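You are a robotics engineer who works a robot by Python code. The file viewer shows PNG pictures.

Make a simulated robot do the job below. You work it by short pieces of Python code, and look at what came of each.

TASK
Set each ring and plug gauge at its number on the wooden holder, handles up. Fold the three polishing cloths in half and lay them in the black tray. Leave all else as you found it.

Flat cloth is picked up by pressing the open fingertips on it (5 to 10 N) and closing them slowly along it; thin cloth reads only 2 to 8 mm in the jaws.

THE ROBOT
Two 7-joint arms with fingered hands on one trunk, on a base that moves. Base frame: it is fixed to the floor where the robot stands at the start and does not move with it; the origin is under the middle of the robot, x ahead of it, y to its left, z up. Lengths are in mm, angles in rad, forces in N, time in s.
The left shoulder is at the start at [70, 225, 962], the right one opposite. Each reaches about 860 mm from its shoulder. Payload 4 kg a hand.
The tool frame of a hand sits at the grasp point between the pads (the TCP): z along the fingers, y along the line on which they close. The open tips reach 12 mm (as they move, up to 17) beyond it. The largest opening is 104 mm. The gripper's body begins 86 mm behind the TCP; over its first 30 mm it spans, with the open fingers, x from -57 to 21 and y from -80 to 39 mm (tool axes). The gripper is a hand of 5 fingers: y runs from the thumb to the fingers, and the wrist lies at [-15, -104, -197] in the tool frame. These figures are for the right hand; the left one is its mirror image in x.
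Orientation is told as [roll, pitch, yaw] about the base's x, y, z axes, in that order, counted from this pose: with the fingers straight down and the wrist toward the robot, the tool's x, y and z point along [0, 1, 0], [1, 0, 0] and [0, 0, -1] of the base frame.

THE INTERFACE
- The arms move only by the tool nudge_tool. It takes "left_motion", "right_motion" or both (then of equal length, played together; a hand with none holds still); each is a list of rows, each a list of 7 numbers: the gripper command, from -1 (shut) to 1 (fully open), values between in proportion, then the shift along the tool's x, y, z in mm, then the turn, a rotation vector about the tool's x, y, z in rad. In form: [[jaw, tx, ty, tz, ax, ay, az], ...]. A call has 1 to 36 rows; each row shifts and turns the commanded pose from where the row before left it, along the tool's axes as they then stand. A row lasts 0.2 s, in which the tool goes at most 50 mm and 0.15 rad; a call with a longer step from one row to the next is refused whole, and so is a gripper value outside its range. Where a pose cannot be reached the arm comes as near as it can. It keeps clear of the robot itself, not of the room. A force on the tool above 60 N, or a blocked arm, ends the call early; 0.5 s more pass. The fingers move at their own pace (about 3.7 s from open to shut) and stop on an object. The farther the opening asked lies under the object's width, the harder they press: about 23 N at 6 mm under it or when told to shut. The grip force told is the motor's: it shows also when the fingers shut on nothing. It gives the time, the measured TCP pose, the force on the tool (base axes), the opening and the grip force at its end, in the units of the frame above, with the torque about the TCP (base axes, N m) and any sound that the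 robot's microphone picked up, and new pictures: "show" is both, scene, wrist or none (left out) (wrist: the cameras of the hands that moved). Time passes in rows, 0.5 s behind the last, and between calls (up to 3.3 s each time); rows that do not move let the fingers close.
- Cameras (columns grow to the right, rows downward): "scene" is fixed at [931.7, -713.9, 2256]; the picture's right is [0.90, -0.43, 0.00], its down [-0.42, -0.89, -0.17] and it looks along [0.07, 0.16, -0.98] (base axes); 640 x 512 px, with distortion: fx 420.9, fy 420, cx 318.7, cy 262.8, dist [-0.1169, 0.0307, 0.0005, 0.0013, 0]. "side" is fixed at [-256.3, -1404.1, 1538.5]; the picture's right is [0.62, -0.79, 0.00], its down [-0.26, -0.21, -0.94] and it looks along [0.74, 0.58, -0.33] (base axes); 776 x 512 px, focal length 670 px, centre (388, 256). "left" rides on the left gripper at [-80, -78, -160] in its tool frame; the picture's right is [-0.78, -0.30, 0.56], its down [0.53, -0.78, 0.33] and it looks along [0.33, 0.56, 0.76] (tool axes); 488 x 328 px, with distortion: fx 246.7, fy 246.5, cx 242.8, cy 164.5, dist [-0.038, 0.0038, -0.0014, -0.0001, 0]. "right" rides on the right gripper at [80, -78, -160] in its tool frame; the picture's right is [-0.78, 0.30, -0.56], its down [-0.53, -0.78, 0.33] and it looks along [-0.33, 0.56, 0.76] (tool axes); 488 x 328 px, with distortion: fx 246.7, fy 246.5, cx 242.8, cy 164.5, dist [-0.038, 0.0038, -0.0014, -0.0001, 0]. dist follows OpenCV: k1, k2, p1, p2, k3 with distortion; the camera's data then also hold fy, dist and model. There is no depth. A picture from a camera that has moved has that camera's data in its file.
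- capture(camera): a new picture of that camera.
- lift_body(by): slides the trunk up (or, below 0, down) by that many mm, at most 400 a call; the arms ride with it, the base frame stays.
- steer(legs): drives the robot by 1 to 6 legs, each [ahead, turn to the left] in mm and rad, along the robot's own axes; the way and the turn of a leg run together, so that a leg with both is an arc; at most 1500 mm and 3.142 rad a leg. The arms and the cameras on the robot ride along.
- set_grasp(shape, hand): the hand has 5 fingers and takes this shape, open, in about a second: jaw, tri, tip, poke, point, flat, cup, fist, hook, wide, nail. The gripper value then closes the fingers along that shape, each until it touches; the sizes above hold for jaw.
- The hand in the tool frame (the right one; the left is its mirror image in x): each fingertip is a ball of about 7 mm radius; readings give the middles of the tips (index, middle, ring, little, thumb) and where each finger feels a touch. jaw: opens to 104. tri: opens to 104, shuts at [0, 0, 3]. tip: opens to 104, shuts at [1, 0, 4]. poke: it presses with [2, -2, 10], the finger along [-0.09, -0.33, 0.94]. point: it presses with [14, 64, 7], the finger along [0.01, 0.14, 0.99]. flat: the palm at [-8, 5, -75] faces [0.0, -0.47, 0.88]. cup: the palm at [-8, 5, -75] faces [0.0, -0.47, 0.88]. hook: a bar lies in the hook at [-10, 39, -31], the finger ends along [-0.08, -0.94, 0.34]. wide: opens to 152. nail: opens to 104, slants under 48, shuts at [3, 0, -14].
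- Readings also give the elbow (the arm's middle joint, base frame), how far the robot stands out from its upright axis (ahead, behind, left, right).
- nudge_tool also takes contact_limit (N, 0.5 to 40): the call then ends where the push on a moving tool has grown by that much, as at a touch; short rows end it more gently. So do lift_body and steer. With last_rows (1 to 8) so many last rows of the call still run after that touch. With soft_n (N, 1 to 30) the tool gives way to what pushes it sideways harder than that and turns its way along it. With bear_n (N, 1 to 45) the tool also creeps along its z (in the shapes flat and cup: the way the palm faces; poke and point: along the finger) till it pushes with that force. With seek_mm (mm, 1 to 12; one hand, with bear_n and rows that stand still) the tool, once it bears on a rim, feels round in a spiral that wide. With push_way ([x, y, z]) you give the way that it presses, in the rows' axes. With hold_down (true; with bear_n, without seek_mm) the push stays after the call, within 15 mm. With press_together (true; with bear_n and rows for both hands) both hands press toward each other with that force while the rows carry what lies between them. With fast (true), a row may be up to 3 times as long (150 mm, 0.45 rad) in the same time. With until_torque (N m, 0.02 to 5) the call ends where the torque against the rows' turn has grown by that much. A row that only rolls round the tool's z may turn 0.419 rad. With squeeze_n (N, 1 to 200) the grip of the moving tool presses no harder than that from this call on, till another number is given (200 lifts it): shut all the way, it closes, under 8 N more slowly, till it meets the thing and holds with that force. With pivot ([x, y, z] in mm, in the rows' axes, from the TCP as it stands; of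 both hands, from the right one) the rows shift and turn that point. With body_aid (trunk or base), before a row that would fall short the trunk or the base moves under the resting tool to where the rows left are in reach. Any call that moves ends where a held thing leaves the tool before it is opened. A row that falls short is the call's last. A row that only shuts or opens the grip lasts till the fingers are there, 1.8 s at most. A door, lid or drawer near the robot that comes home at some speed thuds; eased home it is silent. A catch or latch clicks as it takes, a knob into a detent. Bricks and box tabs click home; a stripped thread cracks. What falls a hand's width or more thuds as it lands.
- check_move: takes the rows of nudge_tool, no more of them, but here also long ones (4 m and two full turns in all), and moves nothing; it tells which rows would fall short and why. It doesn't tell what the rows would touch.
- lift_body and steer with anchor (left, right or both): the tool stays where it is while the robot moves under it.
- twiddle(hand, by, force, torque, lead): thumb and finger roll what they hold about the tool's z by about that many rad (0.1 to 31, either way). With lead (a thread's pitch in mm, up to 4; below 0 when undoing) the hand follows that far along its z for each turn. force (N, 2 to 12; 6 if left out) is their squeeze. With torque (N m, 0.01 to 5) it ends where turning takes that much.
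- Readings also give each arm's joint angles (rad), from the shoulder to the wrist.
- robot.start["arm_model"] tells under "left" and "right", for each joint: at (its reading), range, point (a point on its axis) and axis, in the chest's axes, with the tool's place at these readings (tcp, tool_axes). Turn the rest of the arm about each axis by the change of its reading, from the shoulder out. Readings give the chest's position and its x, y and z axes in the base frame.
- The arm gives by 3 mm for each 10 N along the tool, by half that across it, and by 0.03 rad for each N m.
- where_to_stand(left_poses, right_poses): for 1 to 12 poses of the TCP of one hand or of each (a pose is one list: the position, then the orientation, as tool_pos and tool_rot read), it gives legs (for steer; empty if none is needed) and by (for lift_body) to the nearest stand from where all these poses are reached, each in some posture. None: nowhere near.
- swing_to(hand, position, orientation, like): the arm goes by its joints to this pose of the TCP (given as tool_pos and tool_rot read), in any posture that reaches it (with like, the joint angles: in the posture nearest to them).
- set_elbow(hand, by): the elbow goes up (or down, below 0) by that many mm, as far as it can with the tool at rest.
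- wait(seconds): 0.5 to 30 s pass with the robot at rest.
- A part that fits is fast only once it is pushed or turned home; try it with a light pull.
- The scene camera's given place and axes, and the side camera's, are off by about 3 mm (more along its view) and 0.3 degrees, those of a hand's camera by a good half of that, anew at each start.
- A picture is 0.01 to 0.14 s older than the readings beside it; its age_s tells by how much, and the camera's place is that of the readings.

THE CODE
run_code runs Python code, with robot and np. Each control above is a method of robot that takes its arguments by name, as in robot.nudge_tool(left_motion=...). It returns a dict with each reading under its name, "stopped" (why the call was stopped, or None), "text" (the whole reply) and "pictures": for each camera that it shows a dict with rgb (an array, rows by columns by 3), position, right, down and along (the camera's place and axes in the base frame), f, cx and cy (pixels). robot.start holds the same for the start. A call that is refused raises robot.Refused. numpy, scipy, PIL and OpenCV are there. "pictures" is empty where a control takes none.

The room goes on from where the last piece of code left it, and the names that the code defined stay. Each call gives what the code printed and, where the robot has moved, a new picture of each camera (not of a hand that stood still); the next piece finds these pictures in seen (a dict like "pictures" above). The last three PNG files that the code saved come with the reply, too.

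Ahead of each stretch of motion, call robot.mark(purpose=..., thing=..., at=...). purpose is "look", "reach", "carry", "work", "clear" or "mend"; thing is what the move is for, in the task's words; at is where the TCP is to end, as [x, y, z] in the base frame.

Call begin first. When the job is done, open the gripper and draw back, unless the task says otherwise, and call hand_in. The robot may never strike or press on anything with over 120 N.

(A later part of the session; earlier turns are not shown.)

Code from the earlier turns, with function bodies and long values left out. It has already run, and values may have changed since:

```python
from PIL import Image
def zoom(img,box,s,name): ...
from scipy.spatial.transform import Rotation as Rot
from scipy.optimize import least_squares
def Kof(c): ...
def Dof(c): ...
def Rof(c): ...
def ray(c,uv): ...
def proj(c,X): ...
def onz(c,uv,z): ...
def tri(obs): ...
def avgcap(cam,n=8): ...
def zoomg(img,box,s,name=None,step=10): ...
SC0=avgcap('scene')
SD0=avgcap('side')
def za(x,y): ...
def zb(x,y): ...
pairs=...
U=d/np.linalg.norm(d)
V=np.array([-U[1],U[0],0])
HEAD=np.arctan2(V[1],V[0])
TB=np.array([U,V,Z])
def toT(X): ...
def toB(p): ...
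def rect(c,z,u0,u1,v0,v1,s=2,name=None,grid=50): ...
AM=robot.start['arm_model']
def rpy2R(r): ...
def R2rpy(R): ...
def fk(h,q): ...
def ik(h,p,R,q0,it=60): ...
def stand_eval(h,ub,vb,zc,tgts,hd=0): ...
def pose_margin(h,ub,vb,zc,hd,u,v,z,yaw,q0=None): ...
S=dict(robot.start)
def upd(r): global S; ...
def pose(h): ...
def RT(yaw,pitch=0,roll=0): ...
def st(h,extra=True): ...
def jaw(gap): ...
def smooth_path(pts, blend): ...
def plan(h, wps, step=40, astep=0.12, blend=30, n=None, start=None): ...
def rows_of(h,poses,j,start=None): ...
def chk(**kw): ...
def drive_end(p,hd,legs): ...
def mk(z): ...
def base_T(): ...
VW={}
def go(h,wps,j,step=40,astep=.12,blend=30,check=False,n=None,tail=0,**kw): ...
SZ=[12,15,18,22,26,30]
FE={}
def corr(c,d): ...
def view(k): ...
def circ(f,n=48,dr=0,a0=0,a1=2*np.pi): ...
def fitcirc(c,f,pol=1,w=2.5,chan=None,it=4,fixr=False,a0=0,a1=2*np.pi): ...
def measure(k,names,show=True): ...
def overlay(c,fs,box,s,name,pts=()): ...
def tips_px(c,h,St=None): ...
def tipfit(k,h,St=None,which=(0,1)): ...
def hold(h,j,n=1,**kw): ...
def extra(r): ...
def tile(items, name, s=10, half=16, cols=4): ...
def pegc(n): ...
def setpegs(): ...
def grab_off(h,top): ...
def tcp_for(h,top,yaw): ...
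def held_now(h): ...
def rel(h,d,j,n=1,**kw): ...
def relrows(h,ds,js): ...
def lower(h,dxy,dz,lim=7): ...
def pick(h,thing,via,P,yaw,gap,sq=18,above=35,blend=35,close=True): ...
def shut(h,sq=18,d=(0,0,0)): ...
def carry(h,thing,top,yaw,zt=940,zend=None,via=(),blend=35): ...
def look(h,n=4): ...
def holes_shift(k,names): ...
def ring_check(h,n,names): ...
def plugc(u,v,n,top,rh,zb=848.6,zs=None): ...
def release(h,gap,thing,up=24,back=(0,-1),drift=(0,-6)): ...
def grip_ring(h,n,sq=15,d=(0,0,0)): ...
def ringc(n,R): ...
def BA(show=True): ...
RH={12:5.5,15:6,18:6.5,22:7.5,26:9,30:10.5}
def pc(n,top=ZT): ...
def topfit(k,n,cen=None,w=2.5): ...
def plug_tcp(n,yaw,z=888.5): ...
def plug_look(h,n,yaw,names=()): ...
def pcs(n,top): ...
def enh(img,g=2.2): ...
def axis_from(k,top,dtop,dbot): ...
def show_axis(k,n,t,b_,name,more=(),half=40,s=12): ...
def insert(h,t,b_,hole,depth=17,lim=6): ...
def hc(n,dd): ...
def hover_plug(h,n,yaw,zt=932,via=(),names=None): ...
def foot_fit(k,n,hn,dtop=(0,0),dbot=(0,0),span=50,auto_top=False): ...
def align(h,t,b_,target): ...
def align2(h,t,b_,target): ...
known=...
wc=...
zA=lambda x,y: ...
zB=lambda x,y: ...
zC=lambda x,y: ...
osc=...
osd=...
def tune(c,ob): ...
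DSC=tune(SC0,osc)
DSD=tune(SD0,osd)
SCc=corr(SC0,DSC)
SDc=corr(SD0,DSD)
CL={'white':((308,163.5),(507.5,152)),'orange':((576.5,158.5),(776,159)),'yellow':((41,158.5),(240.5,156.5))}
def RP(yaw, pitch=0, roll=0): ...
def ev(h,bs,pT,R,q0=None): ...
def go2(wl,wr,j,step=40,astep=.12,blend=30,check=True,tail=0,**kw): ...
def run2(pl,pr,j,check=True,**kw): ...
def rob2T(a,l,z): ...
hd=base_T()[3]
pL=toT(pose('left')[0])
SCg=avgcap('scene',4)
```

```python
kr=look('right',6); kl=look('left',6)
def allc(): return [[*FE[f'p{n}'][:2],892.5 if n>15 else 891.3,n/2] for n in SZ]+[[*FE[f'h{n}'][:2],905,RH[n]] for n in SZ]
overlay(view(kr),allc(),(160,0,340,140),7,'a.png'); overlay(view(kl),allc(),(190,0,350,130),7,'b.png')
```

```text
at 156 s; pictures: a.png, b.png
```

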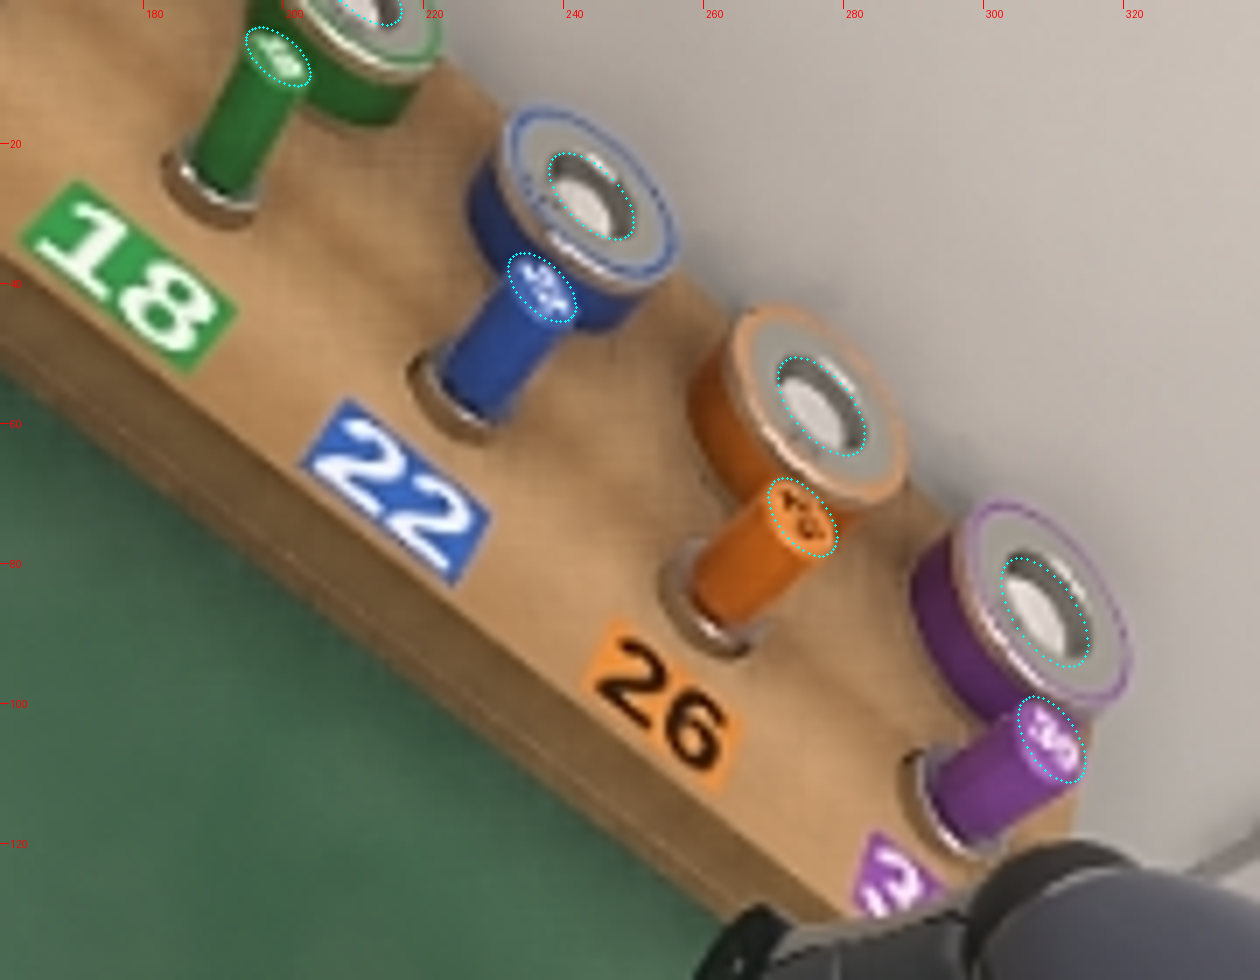

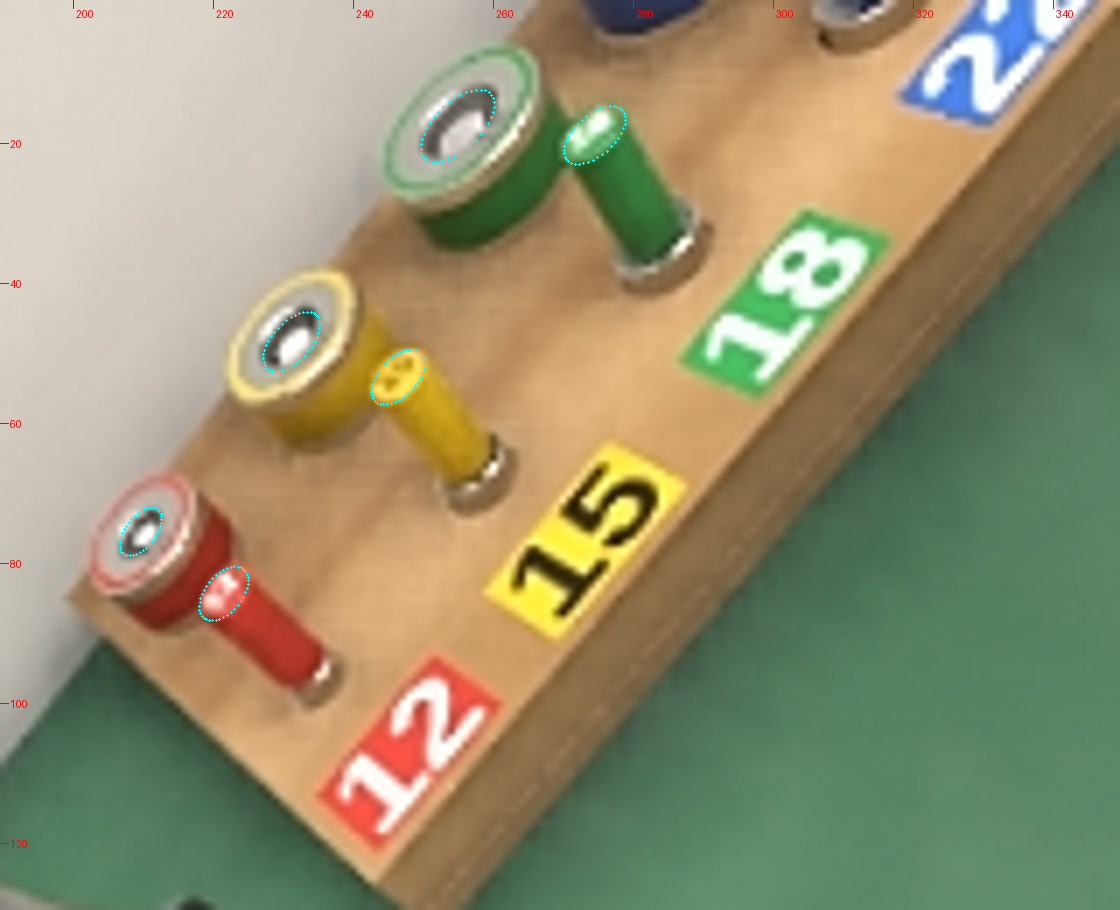

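```python
x,y,hd=S['robot x, y, heading']; c=np.array(S['chest position'][:2]); goal=toB([405,-385,0])[:2]; d=goal-c
a=np.arctan2(d[1],d[0]); legs=[[0,float(a-hd)],[float(np.linalg.norm(d)),0],[0,float(HEAD-a)]]; print(legs)
robot.mark(purpose='reach',thing='white polishing cloth',at=toB([255,60,945]).tolist())
r=upd(robot.steer(legs=legs)); extra(r); st('left'); st('right'); print(base_T())
kr=look('right',4); kl=look('left',4)
rect(view(kl),850,-30,830,-10,330,1.7,'a.png'); rect(view(kr),850,-30,830,-10,330,1.7,'b.png')
```

```text
[[0, 1.7758971566672583], [470.3531626243264, 0], [0, -1.6227641567809852]]
[]
left T [261.7  60.4 944.8] rot [0.004, 0.002, -0.155] F(uvz) [ 0.3 -1.7 -0.8] gap 61.4 grip 0.2 stop None t 167.2
   q [1.604, 0.944, -1.442, 2.361, 1.08, -1.478, 1.276] elbow [ -71. -102. 1110.] chest [ 407. -385. 1100.]
right T [560.7  58.1 945.3] rot [-0.0, 0.004, 0.143] F(uvz) [-1.8  1.   0.3] gap 62.1 grip 0.0 stop None t 167.2
   q [1.606, 0.951, -1.44, 2.36, 1.087, -1.468, 1.267] elbow [ 891. -112. 1110.] chest [ 407. -385. 1100.]
(np.float64(407.0222001251472), np.float64(-385.3275212144659), np.float64(1100.5), np.float64(-0.00859095048804387))
at 167 s; pictures: scene, right, left, side, a.png, b.png
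```

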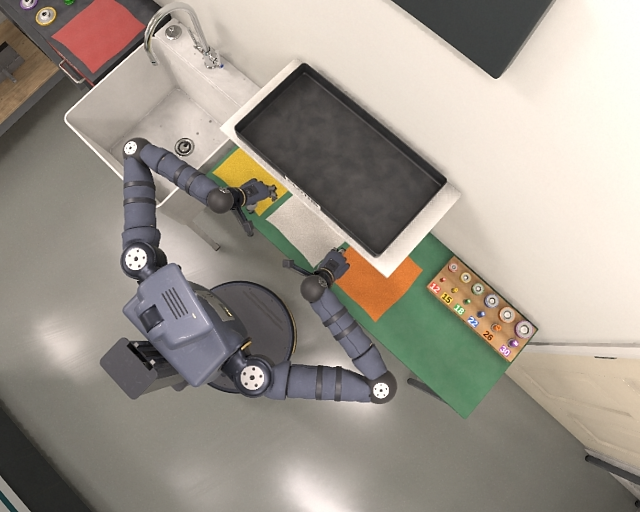

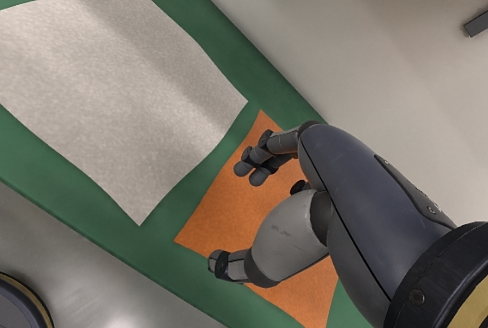

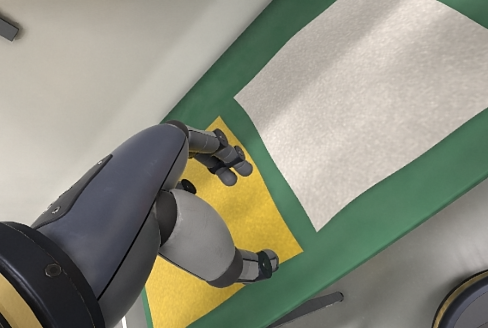

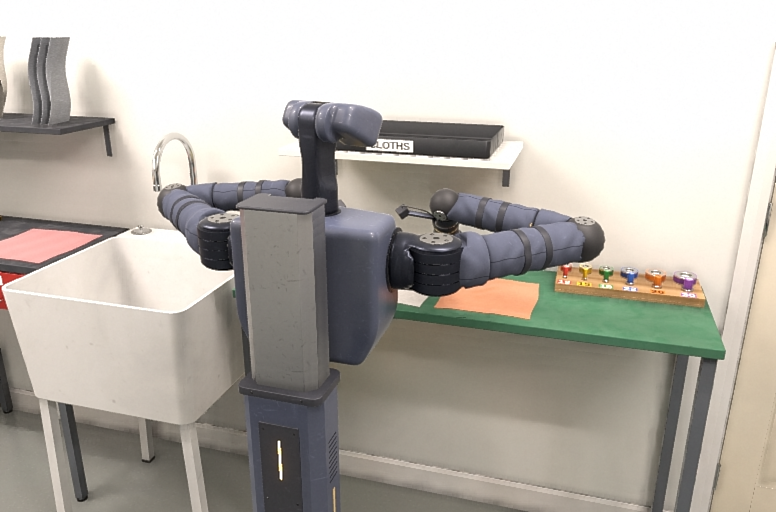

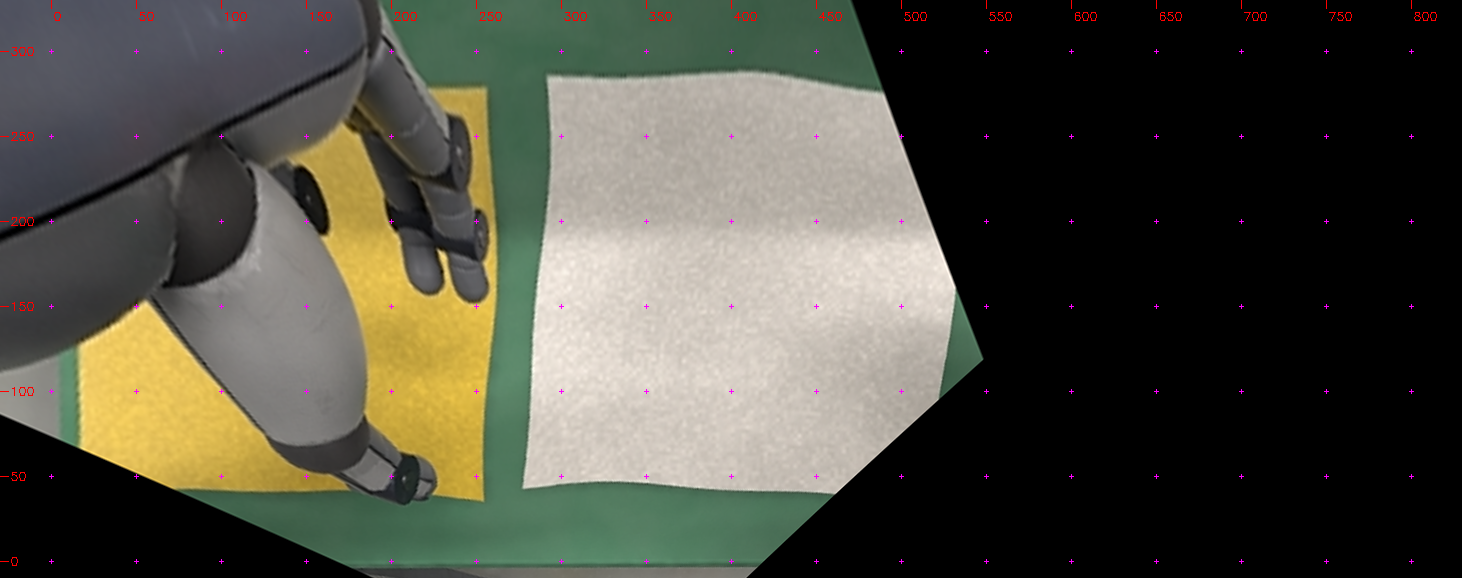

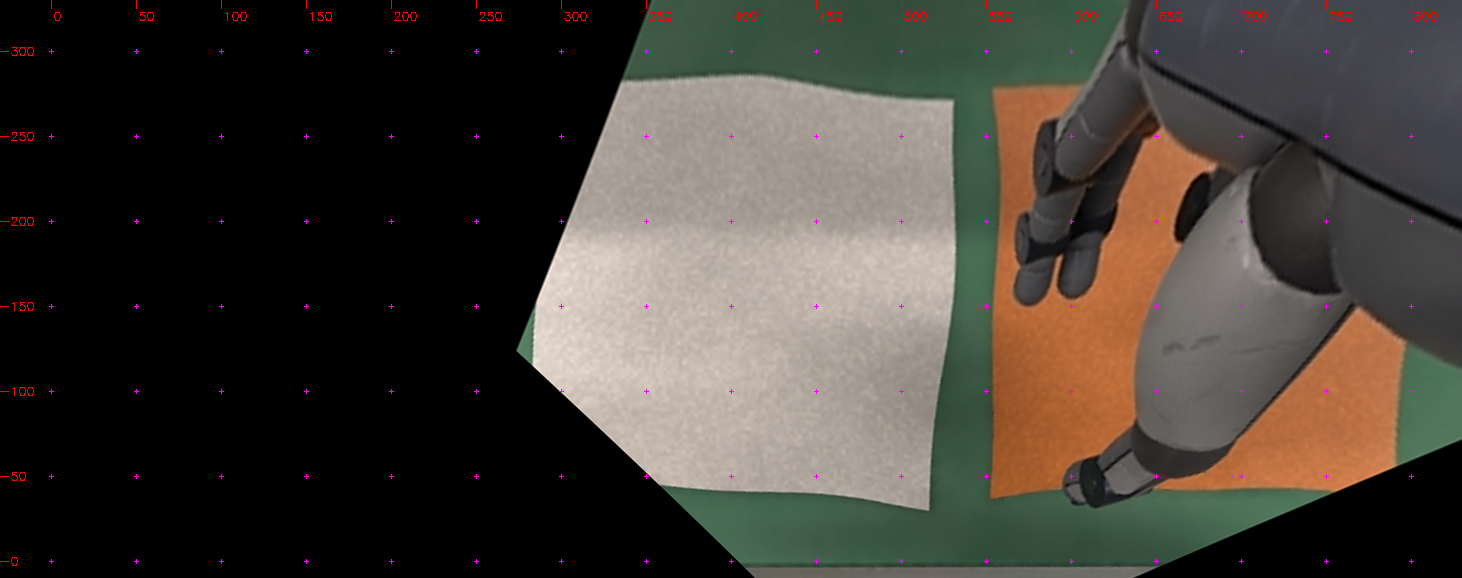

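```python
CL['white']=((308,165),(507.5,152.7))
def cloth_yaws(nm,split):
    a,b_=CL[nm]; y=np.arctan2(b_[1]-a[1],b_[0]-a[0]); return y-split,y+split
for sp in(0,.05,.1,.15,.2):
    yl,yr=cloth_yaws('white',sp); a,b_=CL['white']
    wl=[((*a,900),yl),((*a,861),yl)]; wr=[((*b_,900),yr),((*b_,861),yr)]
    pl=plan('left',wl,n=7); pr=plan('right',wr,n=7)
    cl=pl[-1][0]+pl[-1][1]@[-80,-78,-160]; cr=pr[-1][0]+pr[-1][1]@[80,-78,-160]
    print(sp,round(np.linalg.norm(cl-cr)),robot.check_move(left_motion=rows_of('left',pl,0),right_motion=rows_of('right',pr,0))['text'][:330].split('fingertips')[0])
```

```text
0 40 every row is in reach
left 
0.05 48 every row is in reach
left 
0.1 56 every row is in reach
left 
0.15 65 every row is in reach
left 
0.2 74 every row is in reach
left
at 167 s; pictures: scene, side
```

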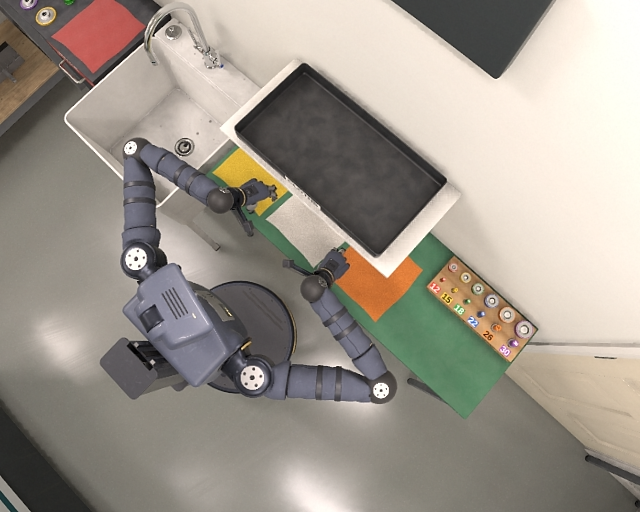

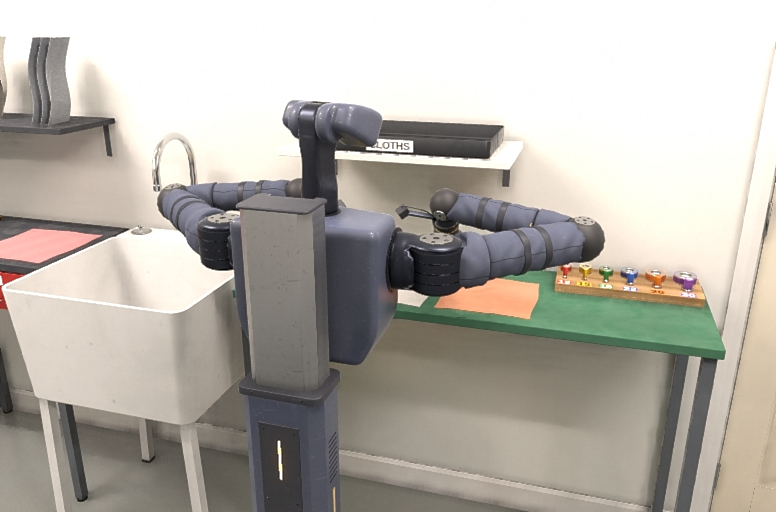

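```python
def cloth_reach(nm,vl=(),vr=(),gap=62):
    yl,yr=cloth_yaws(nm,.15); a,b_=CL[nm]
    robot.mark(purpose='reach',thing=f'{nm} polishing cloth',at=toB([*a,861]).tolist())
    return go2(list(vl)+[((*a,905),yl),((*a,865),yl)],list(vr)+[((*b_,905),yr),((*b_,865),yr)],jaw(gap),tail=1)
cloth_reach('white'); print(S['left_fingertips'],S['right_fingertips'])
```

```text
left T [307.8 164.6 864.8] rot [-0.004, 0.004, -0.211] F(uvz) [ 0.2 -2.8  1.1] gap 61.4 grip 0.1 stop None t 168.7
   q [1.45, 0.716, -1.546, 1.951, 0.894, -1.241, 1.136] elbow [ -17.  -52. 1070.] chest [ 407. -386. 1101.]
right T [507.3 152.7 865.5] rot [0.0, -0.003, 0.089] F(uvz) [-2.1  2.1 -1.6] gap 62.1 grip 0.1 stop None t 168.7
   q [1.456, 0.675, -1.559, 1.99, 0.845, -1.346, 1.295] elbow [ 825.  -50. 1070.] chest [ 407. -386. 1101.]
[]
[[-9.6, 36.8, 3.8], [8.2, 38.6, 4.1], [25.6, -6.9, -54.8], [36.2, -8.1, -62.8], [-0.1, -39.6, 2.1]] [[9.2, 38.2, 5.0], [-8.3, 38.1, 4.1], [-25.5, -6.6, -55.9], [-37.0, -7.9, -62.3], [0.3, -39.5, 3.1]]
at 169 s; pictures: scene, right, left, side
```

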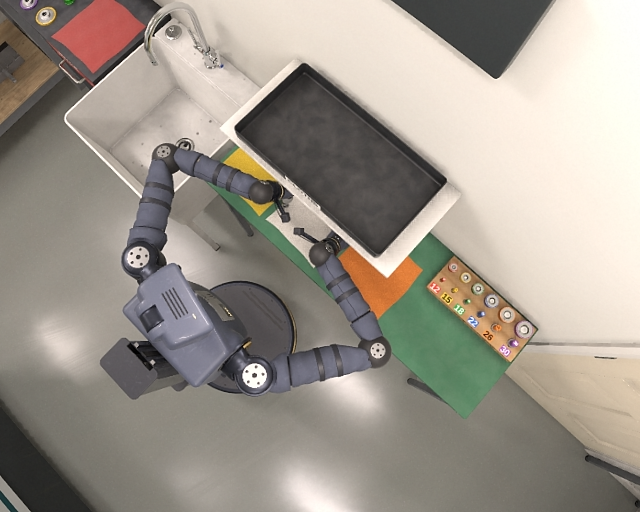

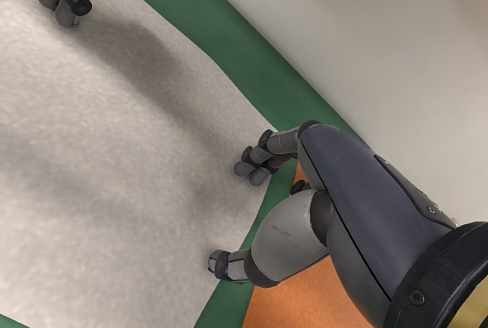

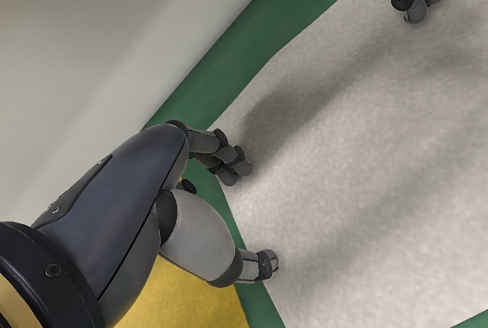

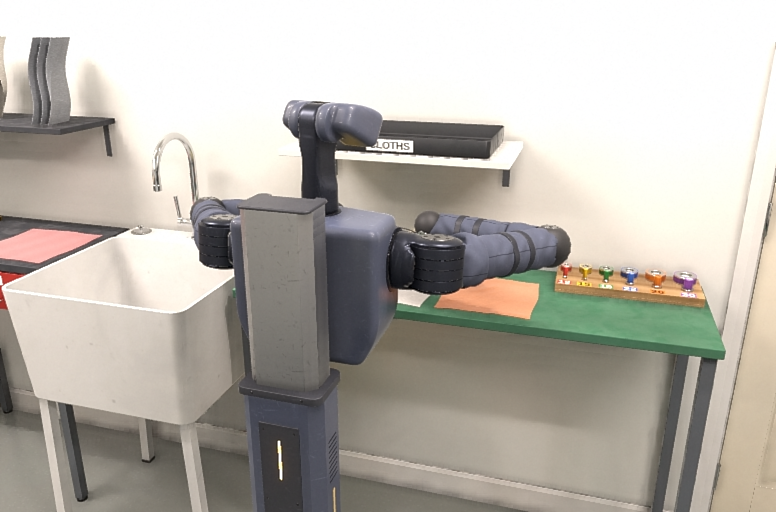

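```python
robot.mark(purpose='work',thing='white polishing cloth',at=toB([308,165,860]).tolist())
still=lambda gaps:[[jaw(g),0,0,0,0,0,0] for g in gaps]
rows=[[jaw(62),0,0,2,0,0,0]]+still([62]*4)
r=upd(robot.nudge_tool(left_motion=rows,right_motion=rows,bear_n=7,squeeze_n=20)); st('left',False); st('right',False); extra(r)
```

```text
left T [308.3 164.7 862.7] rot [-0.003, -0.005, -0.213] F(uvz) [ 0.3 -1.9  6.7] gap 61.6 grip 0.1 stop None t 170.1
right T [507.2 152.6 862.3] rot [0.0, -0.005, 0.089] F(uvz) [-0.2  1.2  5.5] gap 62.8 grip 0.0 stop None t 170.1
['left_mean force: [-1.51, -0.52, 6.01]', 'right_mean force: [1.62, 0.5, 7.38]']
at 170 s; pictures: scene, right, side
```

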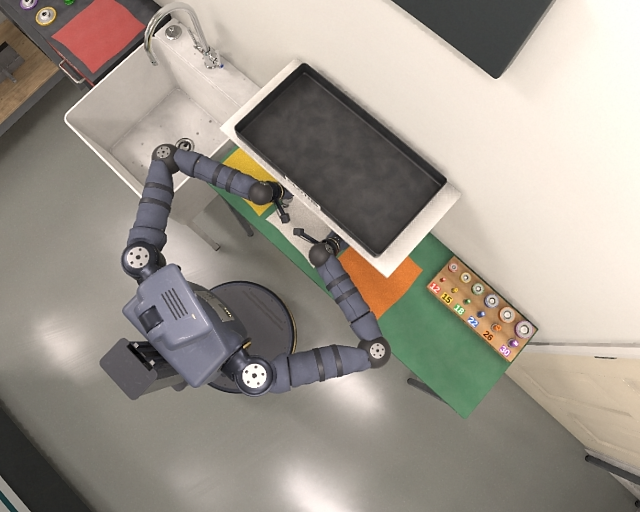

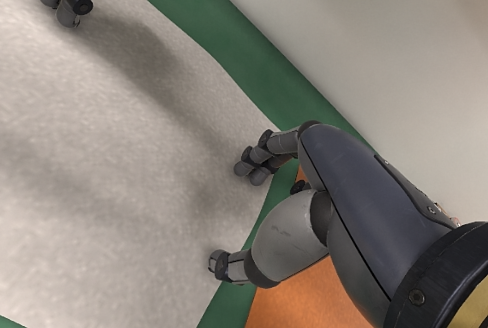

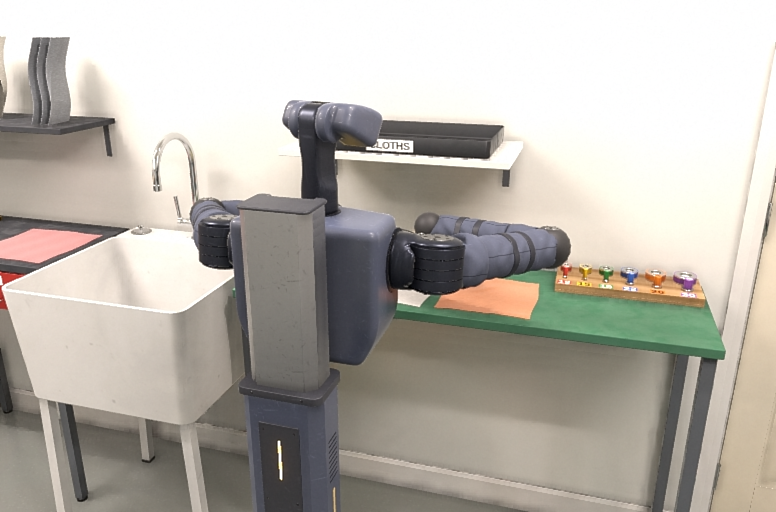

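```python
rows=still([54,46,38,30,22,14])+[[-1,0,0,0,0,0,0]]*2
r=upd(robot.nudge_tool(left_motion=rows,right_motion=rows,bear_n=7,squeeze_n=20)); st('left',False); st('right',False); extra(r); print(S['left_fingertips'],S['right_fingertips'])
def both(name='a.png',s=2,n=2):
    kl=look('left',n); kr=look('right',n)
    im=np.concatenate([VW[kl]['rgb'],VW[kr]['rgb']],1); Image.fromarray(im).resize((int(im.shape[1]*s),int(im.shape[0]*s)),Image.BICUBIC).save(name); return kl,kr
kl,kr=both(s=1.6)
```

```text
left T [308.8 166.5 862.5] rot [-0.005, -0.005, -0.211] F(uvz) [-0.6  0.3  3.1] gap 52.8 grip 0.0 stop stopped in row 1 (left hand): the held thing left the tool; the commanded pose is now the measured one t 171.3
right T [506.  152.2 861.5] rot [0.0, -0.003, 0.089] F(uvz) [ 0.3 -0.6 -1.4] gap 26.5 grip 13.9 stop stopped in row 1 (left hand): the held thing left the tool; the commanded pose is now the measured one t 171.3
['stopped in row 1 (left hand): the held thing left the tool; the commanded pose is now the measured one']
[[-9.7, 38.0, 4.4], [7.6, 32.9, 4.0], [25.6, -6.9, -54.8], [36.2, -8.1, -62.8], [0.1, -31.3, 2.7]] [[8.5, 15.4, 1.9], [-8.6, 15.6, 1.0], [-24.7, -7.2, -60.9], [-35.8, -6.6, -67.2], [0.7, -6.5, -1.5]]
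at 172 s; pictures: scene, right, left, side, a.png
```

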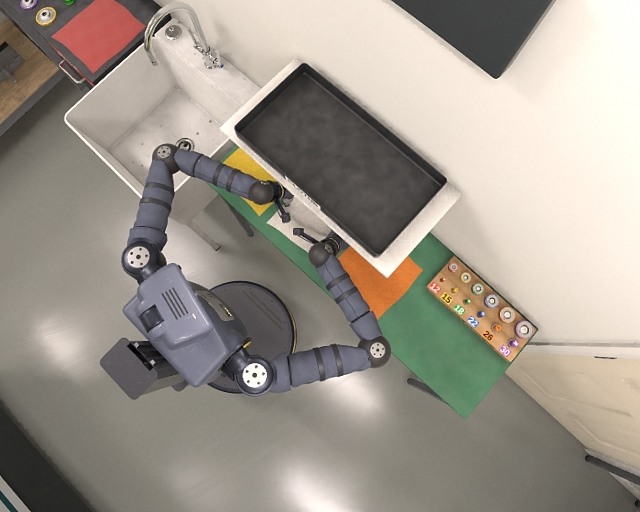

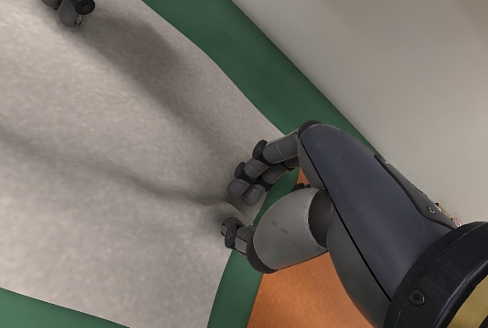

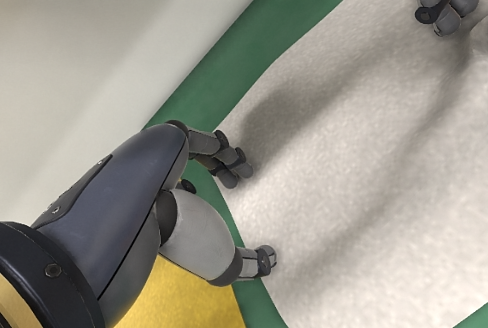

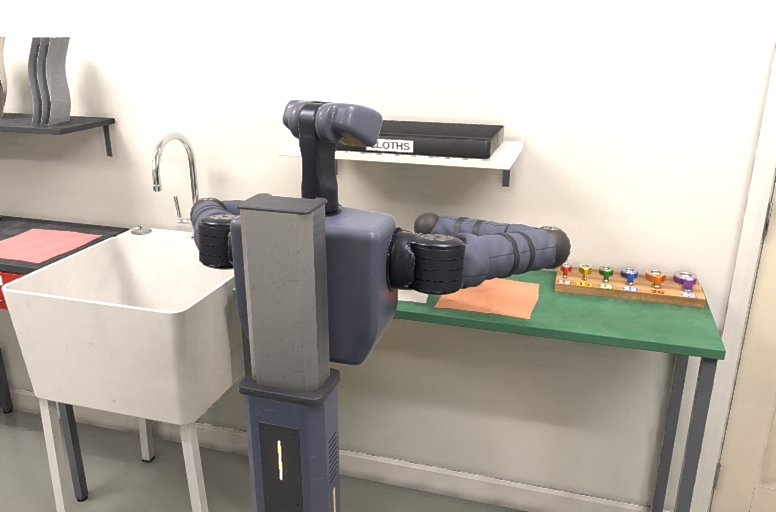

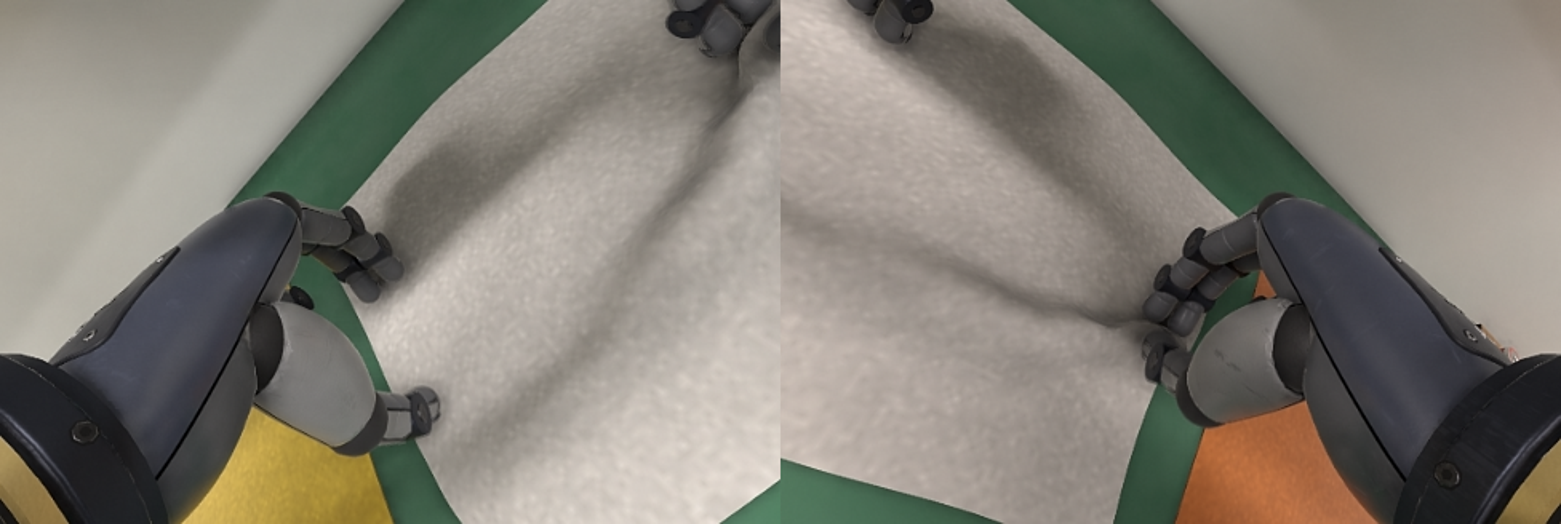

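```python
r=robot.capture(camera='right'); print(r['text']); upd(r)
zoomg(enh(VW[kr]['rgb']),(170,130,320,280),7,'a.png',20)
rect(view(kl),850,230,600,0,330,2.5,'b.png'); rect(view(kr),850,230,600,0,330,2.5,'c.png')
```

```text
taken
at 173 s; pictures: a.png, b.png, c.png
```

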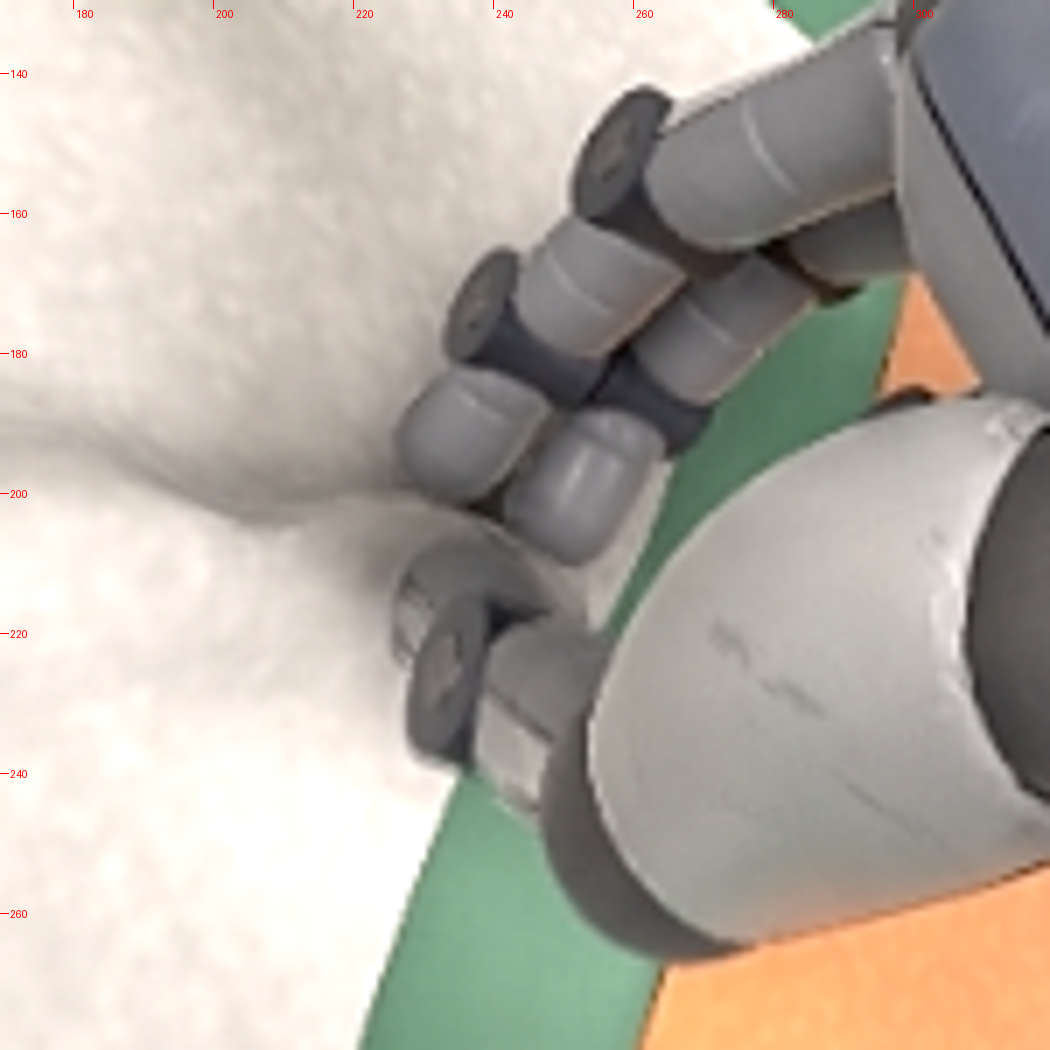

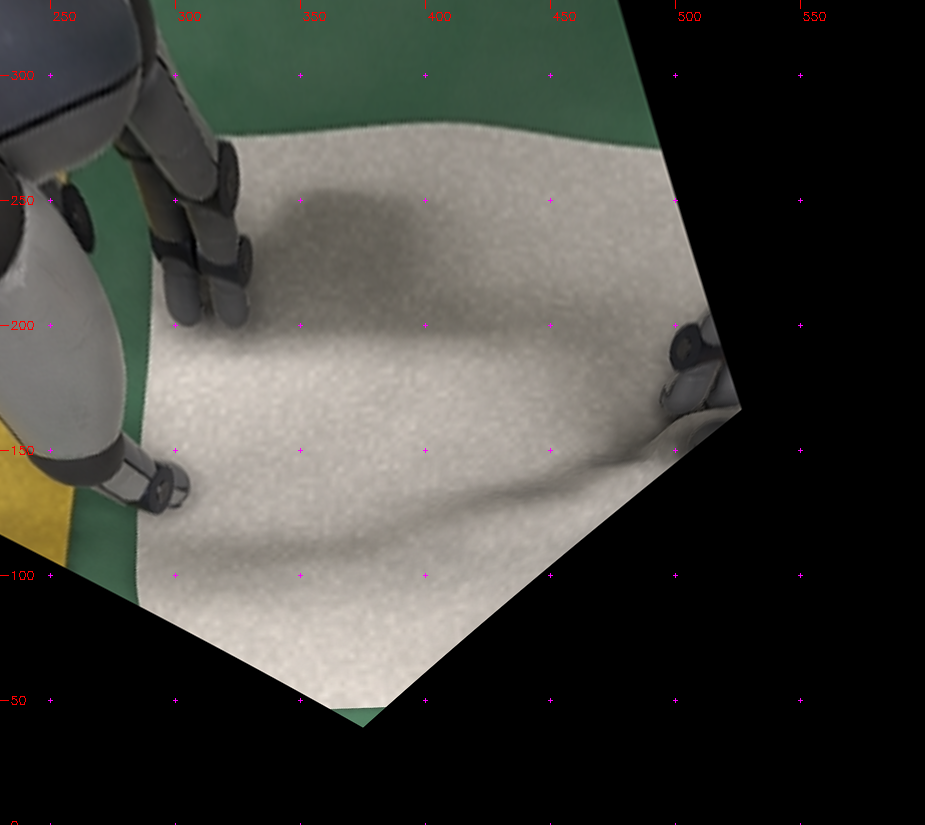

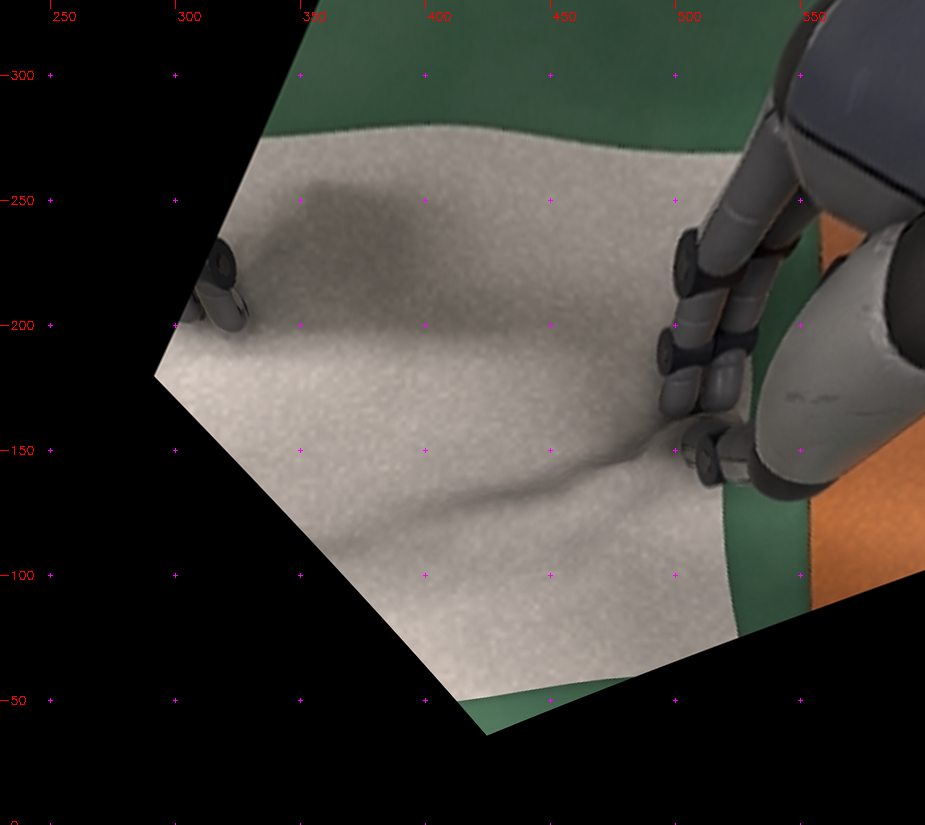

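```python
rl=[[jaw(53),0,0,0,0,0,0]]*3+[[-1,0,0,0,0,0,0]]*2; rr=[[-1,0,0,0,0,0,0]]*5
r=upd(robot.nudge_tool(left_motion=rl,right_motion=rr,bear_n=7,squeeze_n=20)); st('left',False); st('right',False); extra(r); print(S['left_fingertips'],S['right_fingertips'])
kl,kr=both(s=1.6)
a=rect(view(kl),850,230,600,0,330,2); b_=rect(view(kr),850,230,600,0,330,2); Image.fromarray(np.concatenate([a,b_],1)).save('b.png')
```

```text
left T [308.6 165.3 862.9] rot [-0.005, -0.005, -0.211] F(uvz) [ 1.4 -1.4  8.1] gap 54.3 grip 0.1 stop None t 183.3
right T [505.7 152.  862.4] rot [0.002, -0.005, 0.091] F(uvz) [-0.8  0.4  6.1] gap 54.3 grip 0.0 stop None t 183.3
['left_mean force: [0.13, -0.7, 7.07]', 'right_mean force: [1.88, 2.56, 7.19]']
[[-8.9, 34.6, 3.7], [9.3, 33.3, 4.1], [25.6, -6.9, -54.8], [37.2, -7.8, -62.2], [0.7, -34.9, 3.9]] [[8.9, 34.0, 4.3], [-8.8, 33.7, 3.0], [-23.9, -8.1, -54.2], [-36.0, -8.1, -62.1], [0.2, -36.0, 3.4]]
at 183 s; pictures: scene, right, side, a.png, b.png
```

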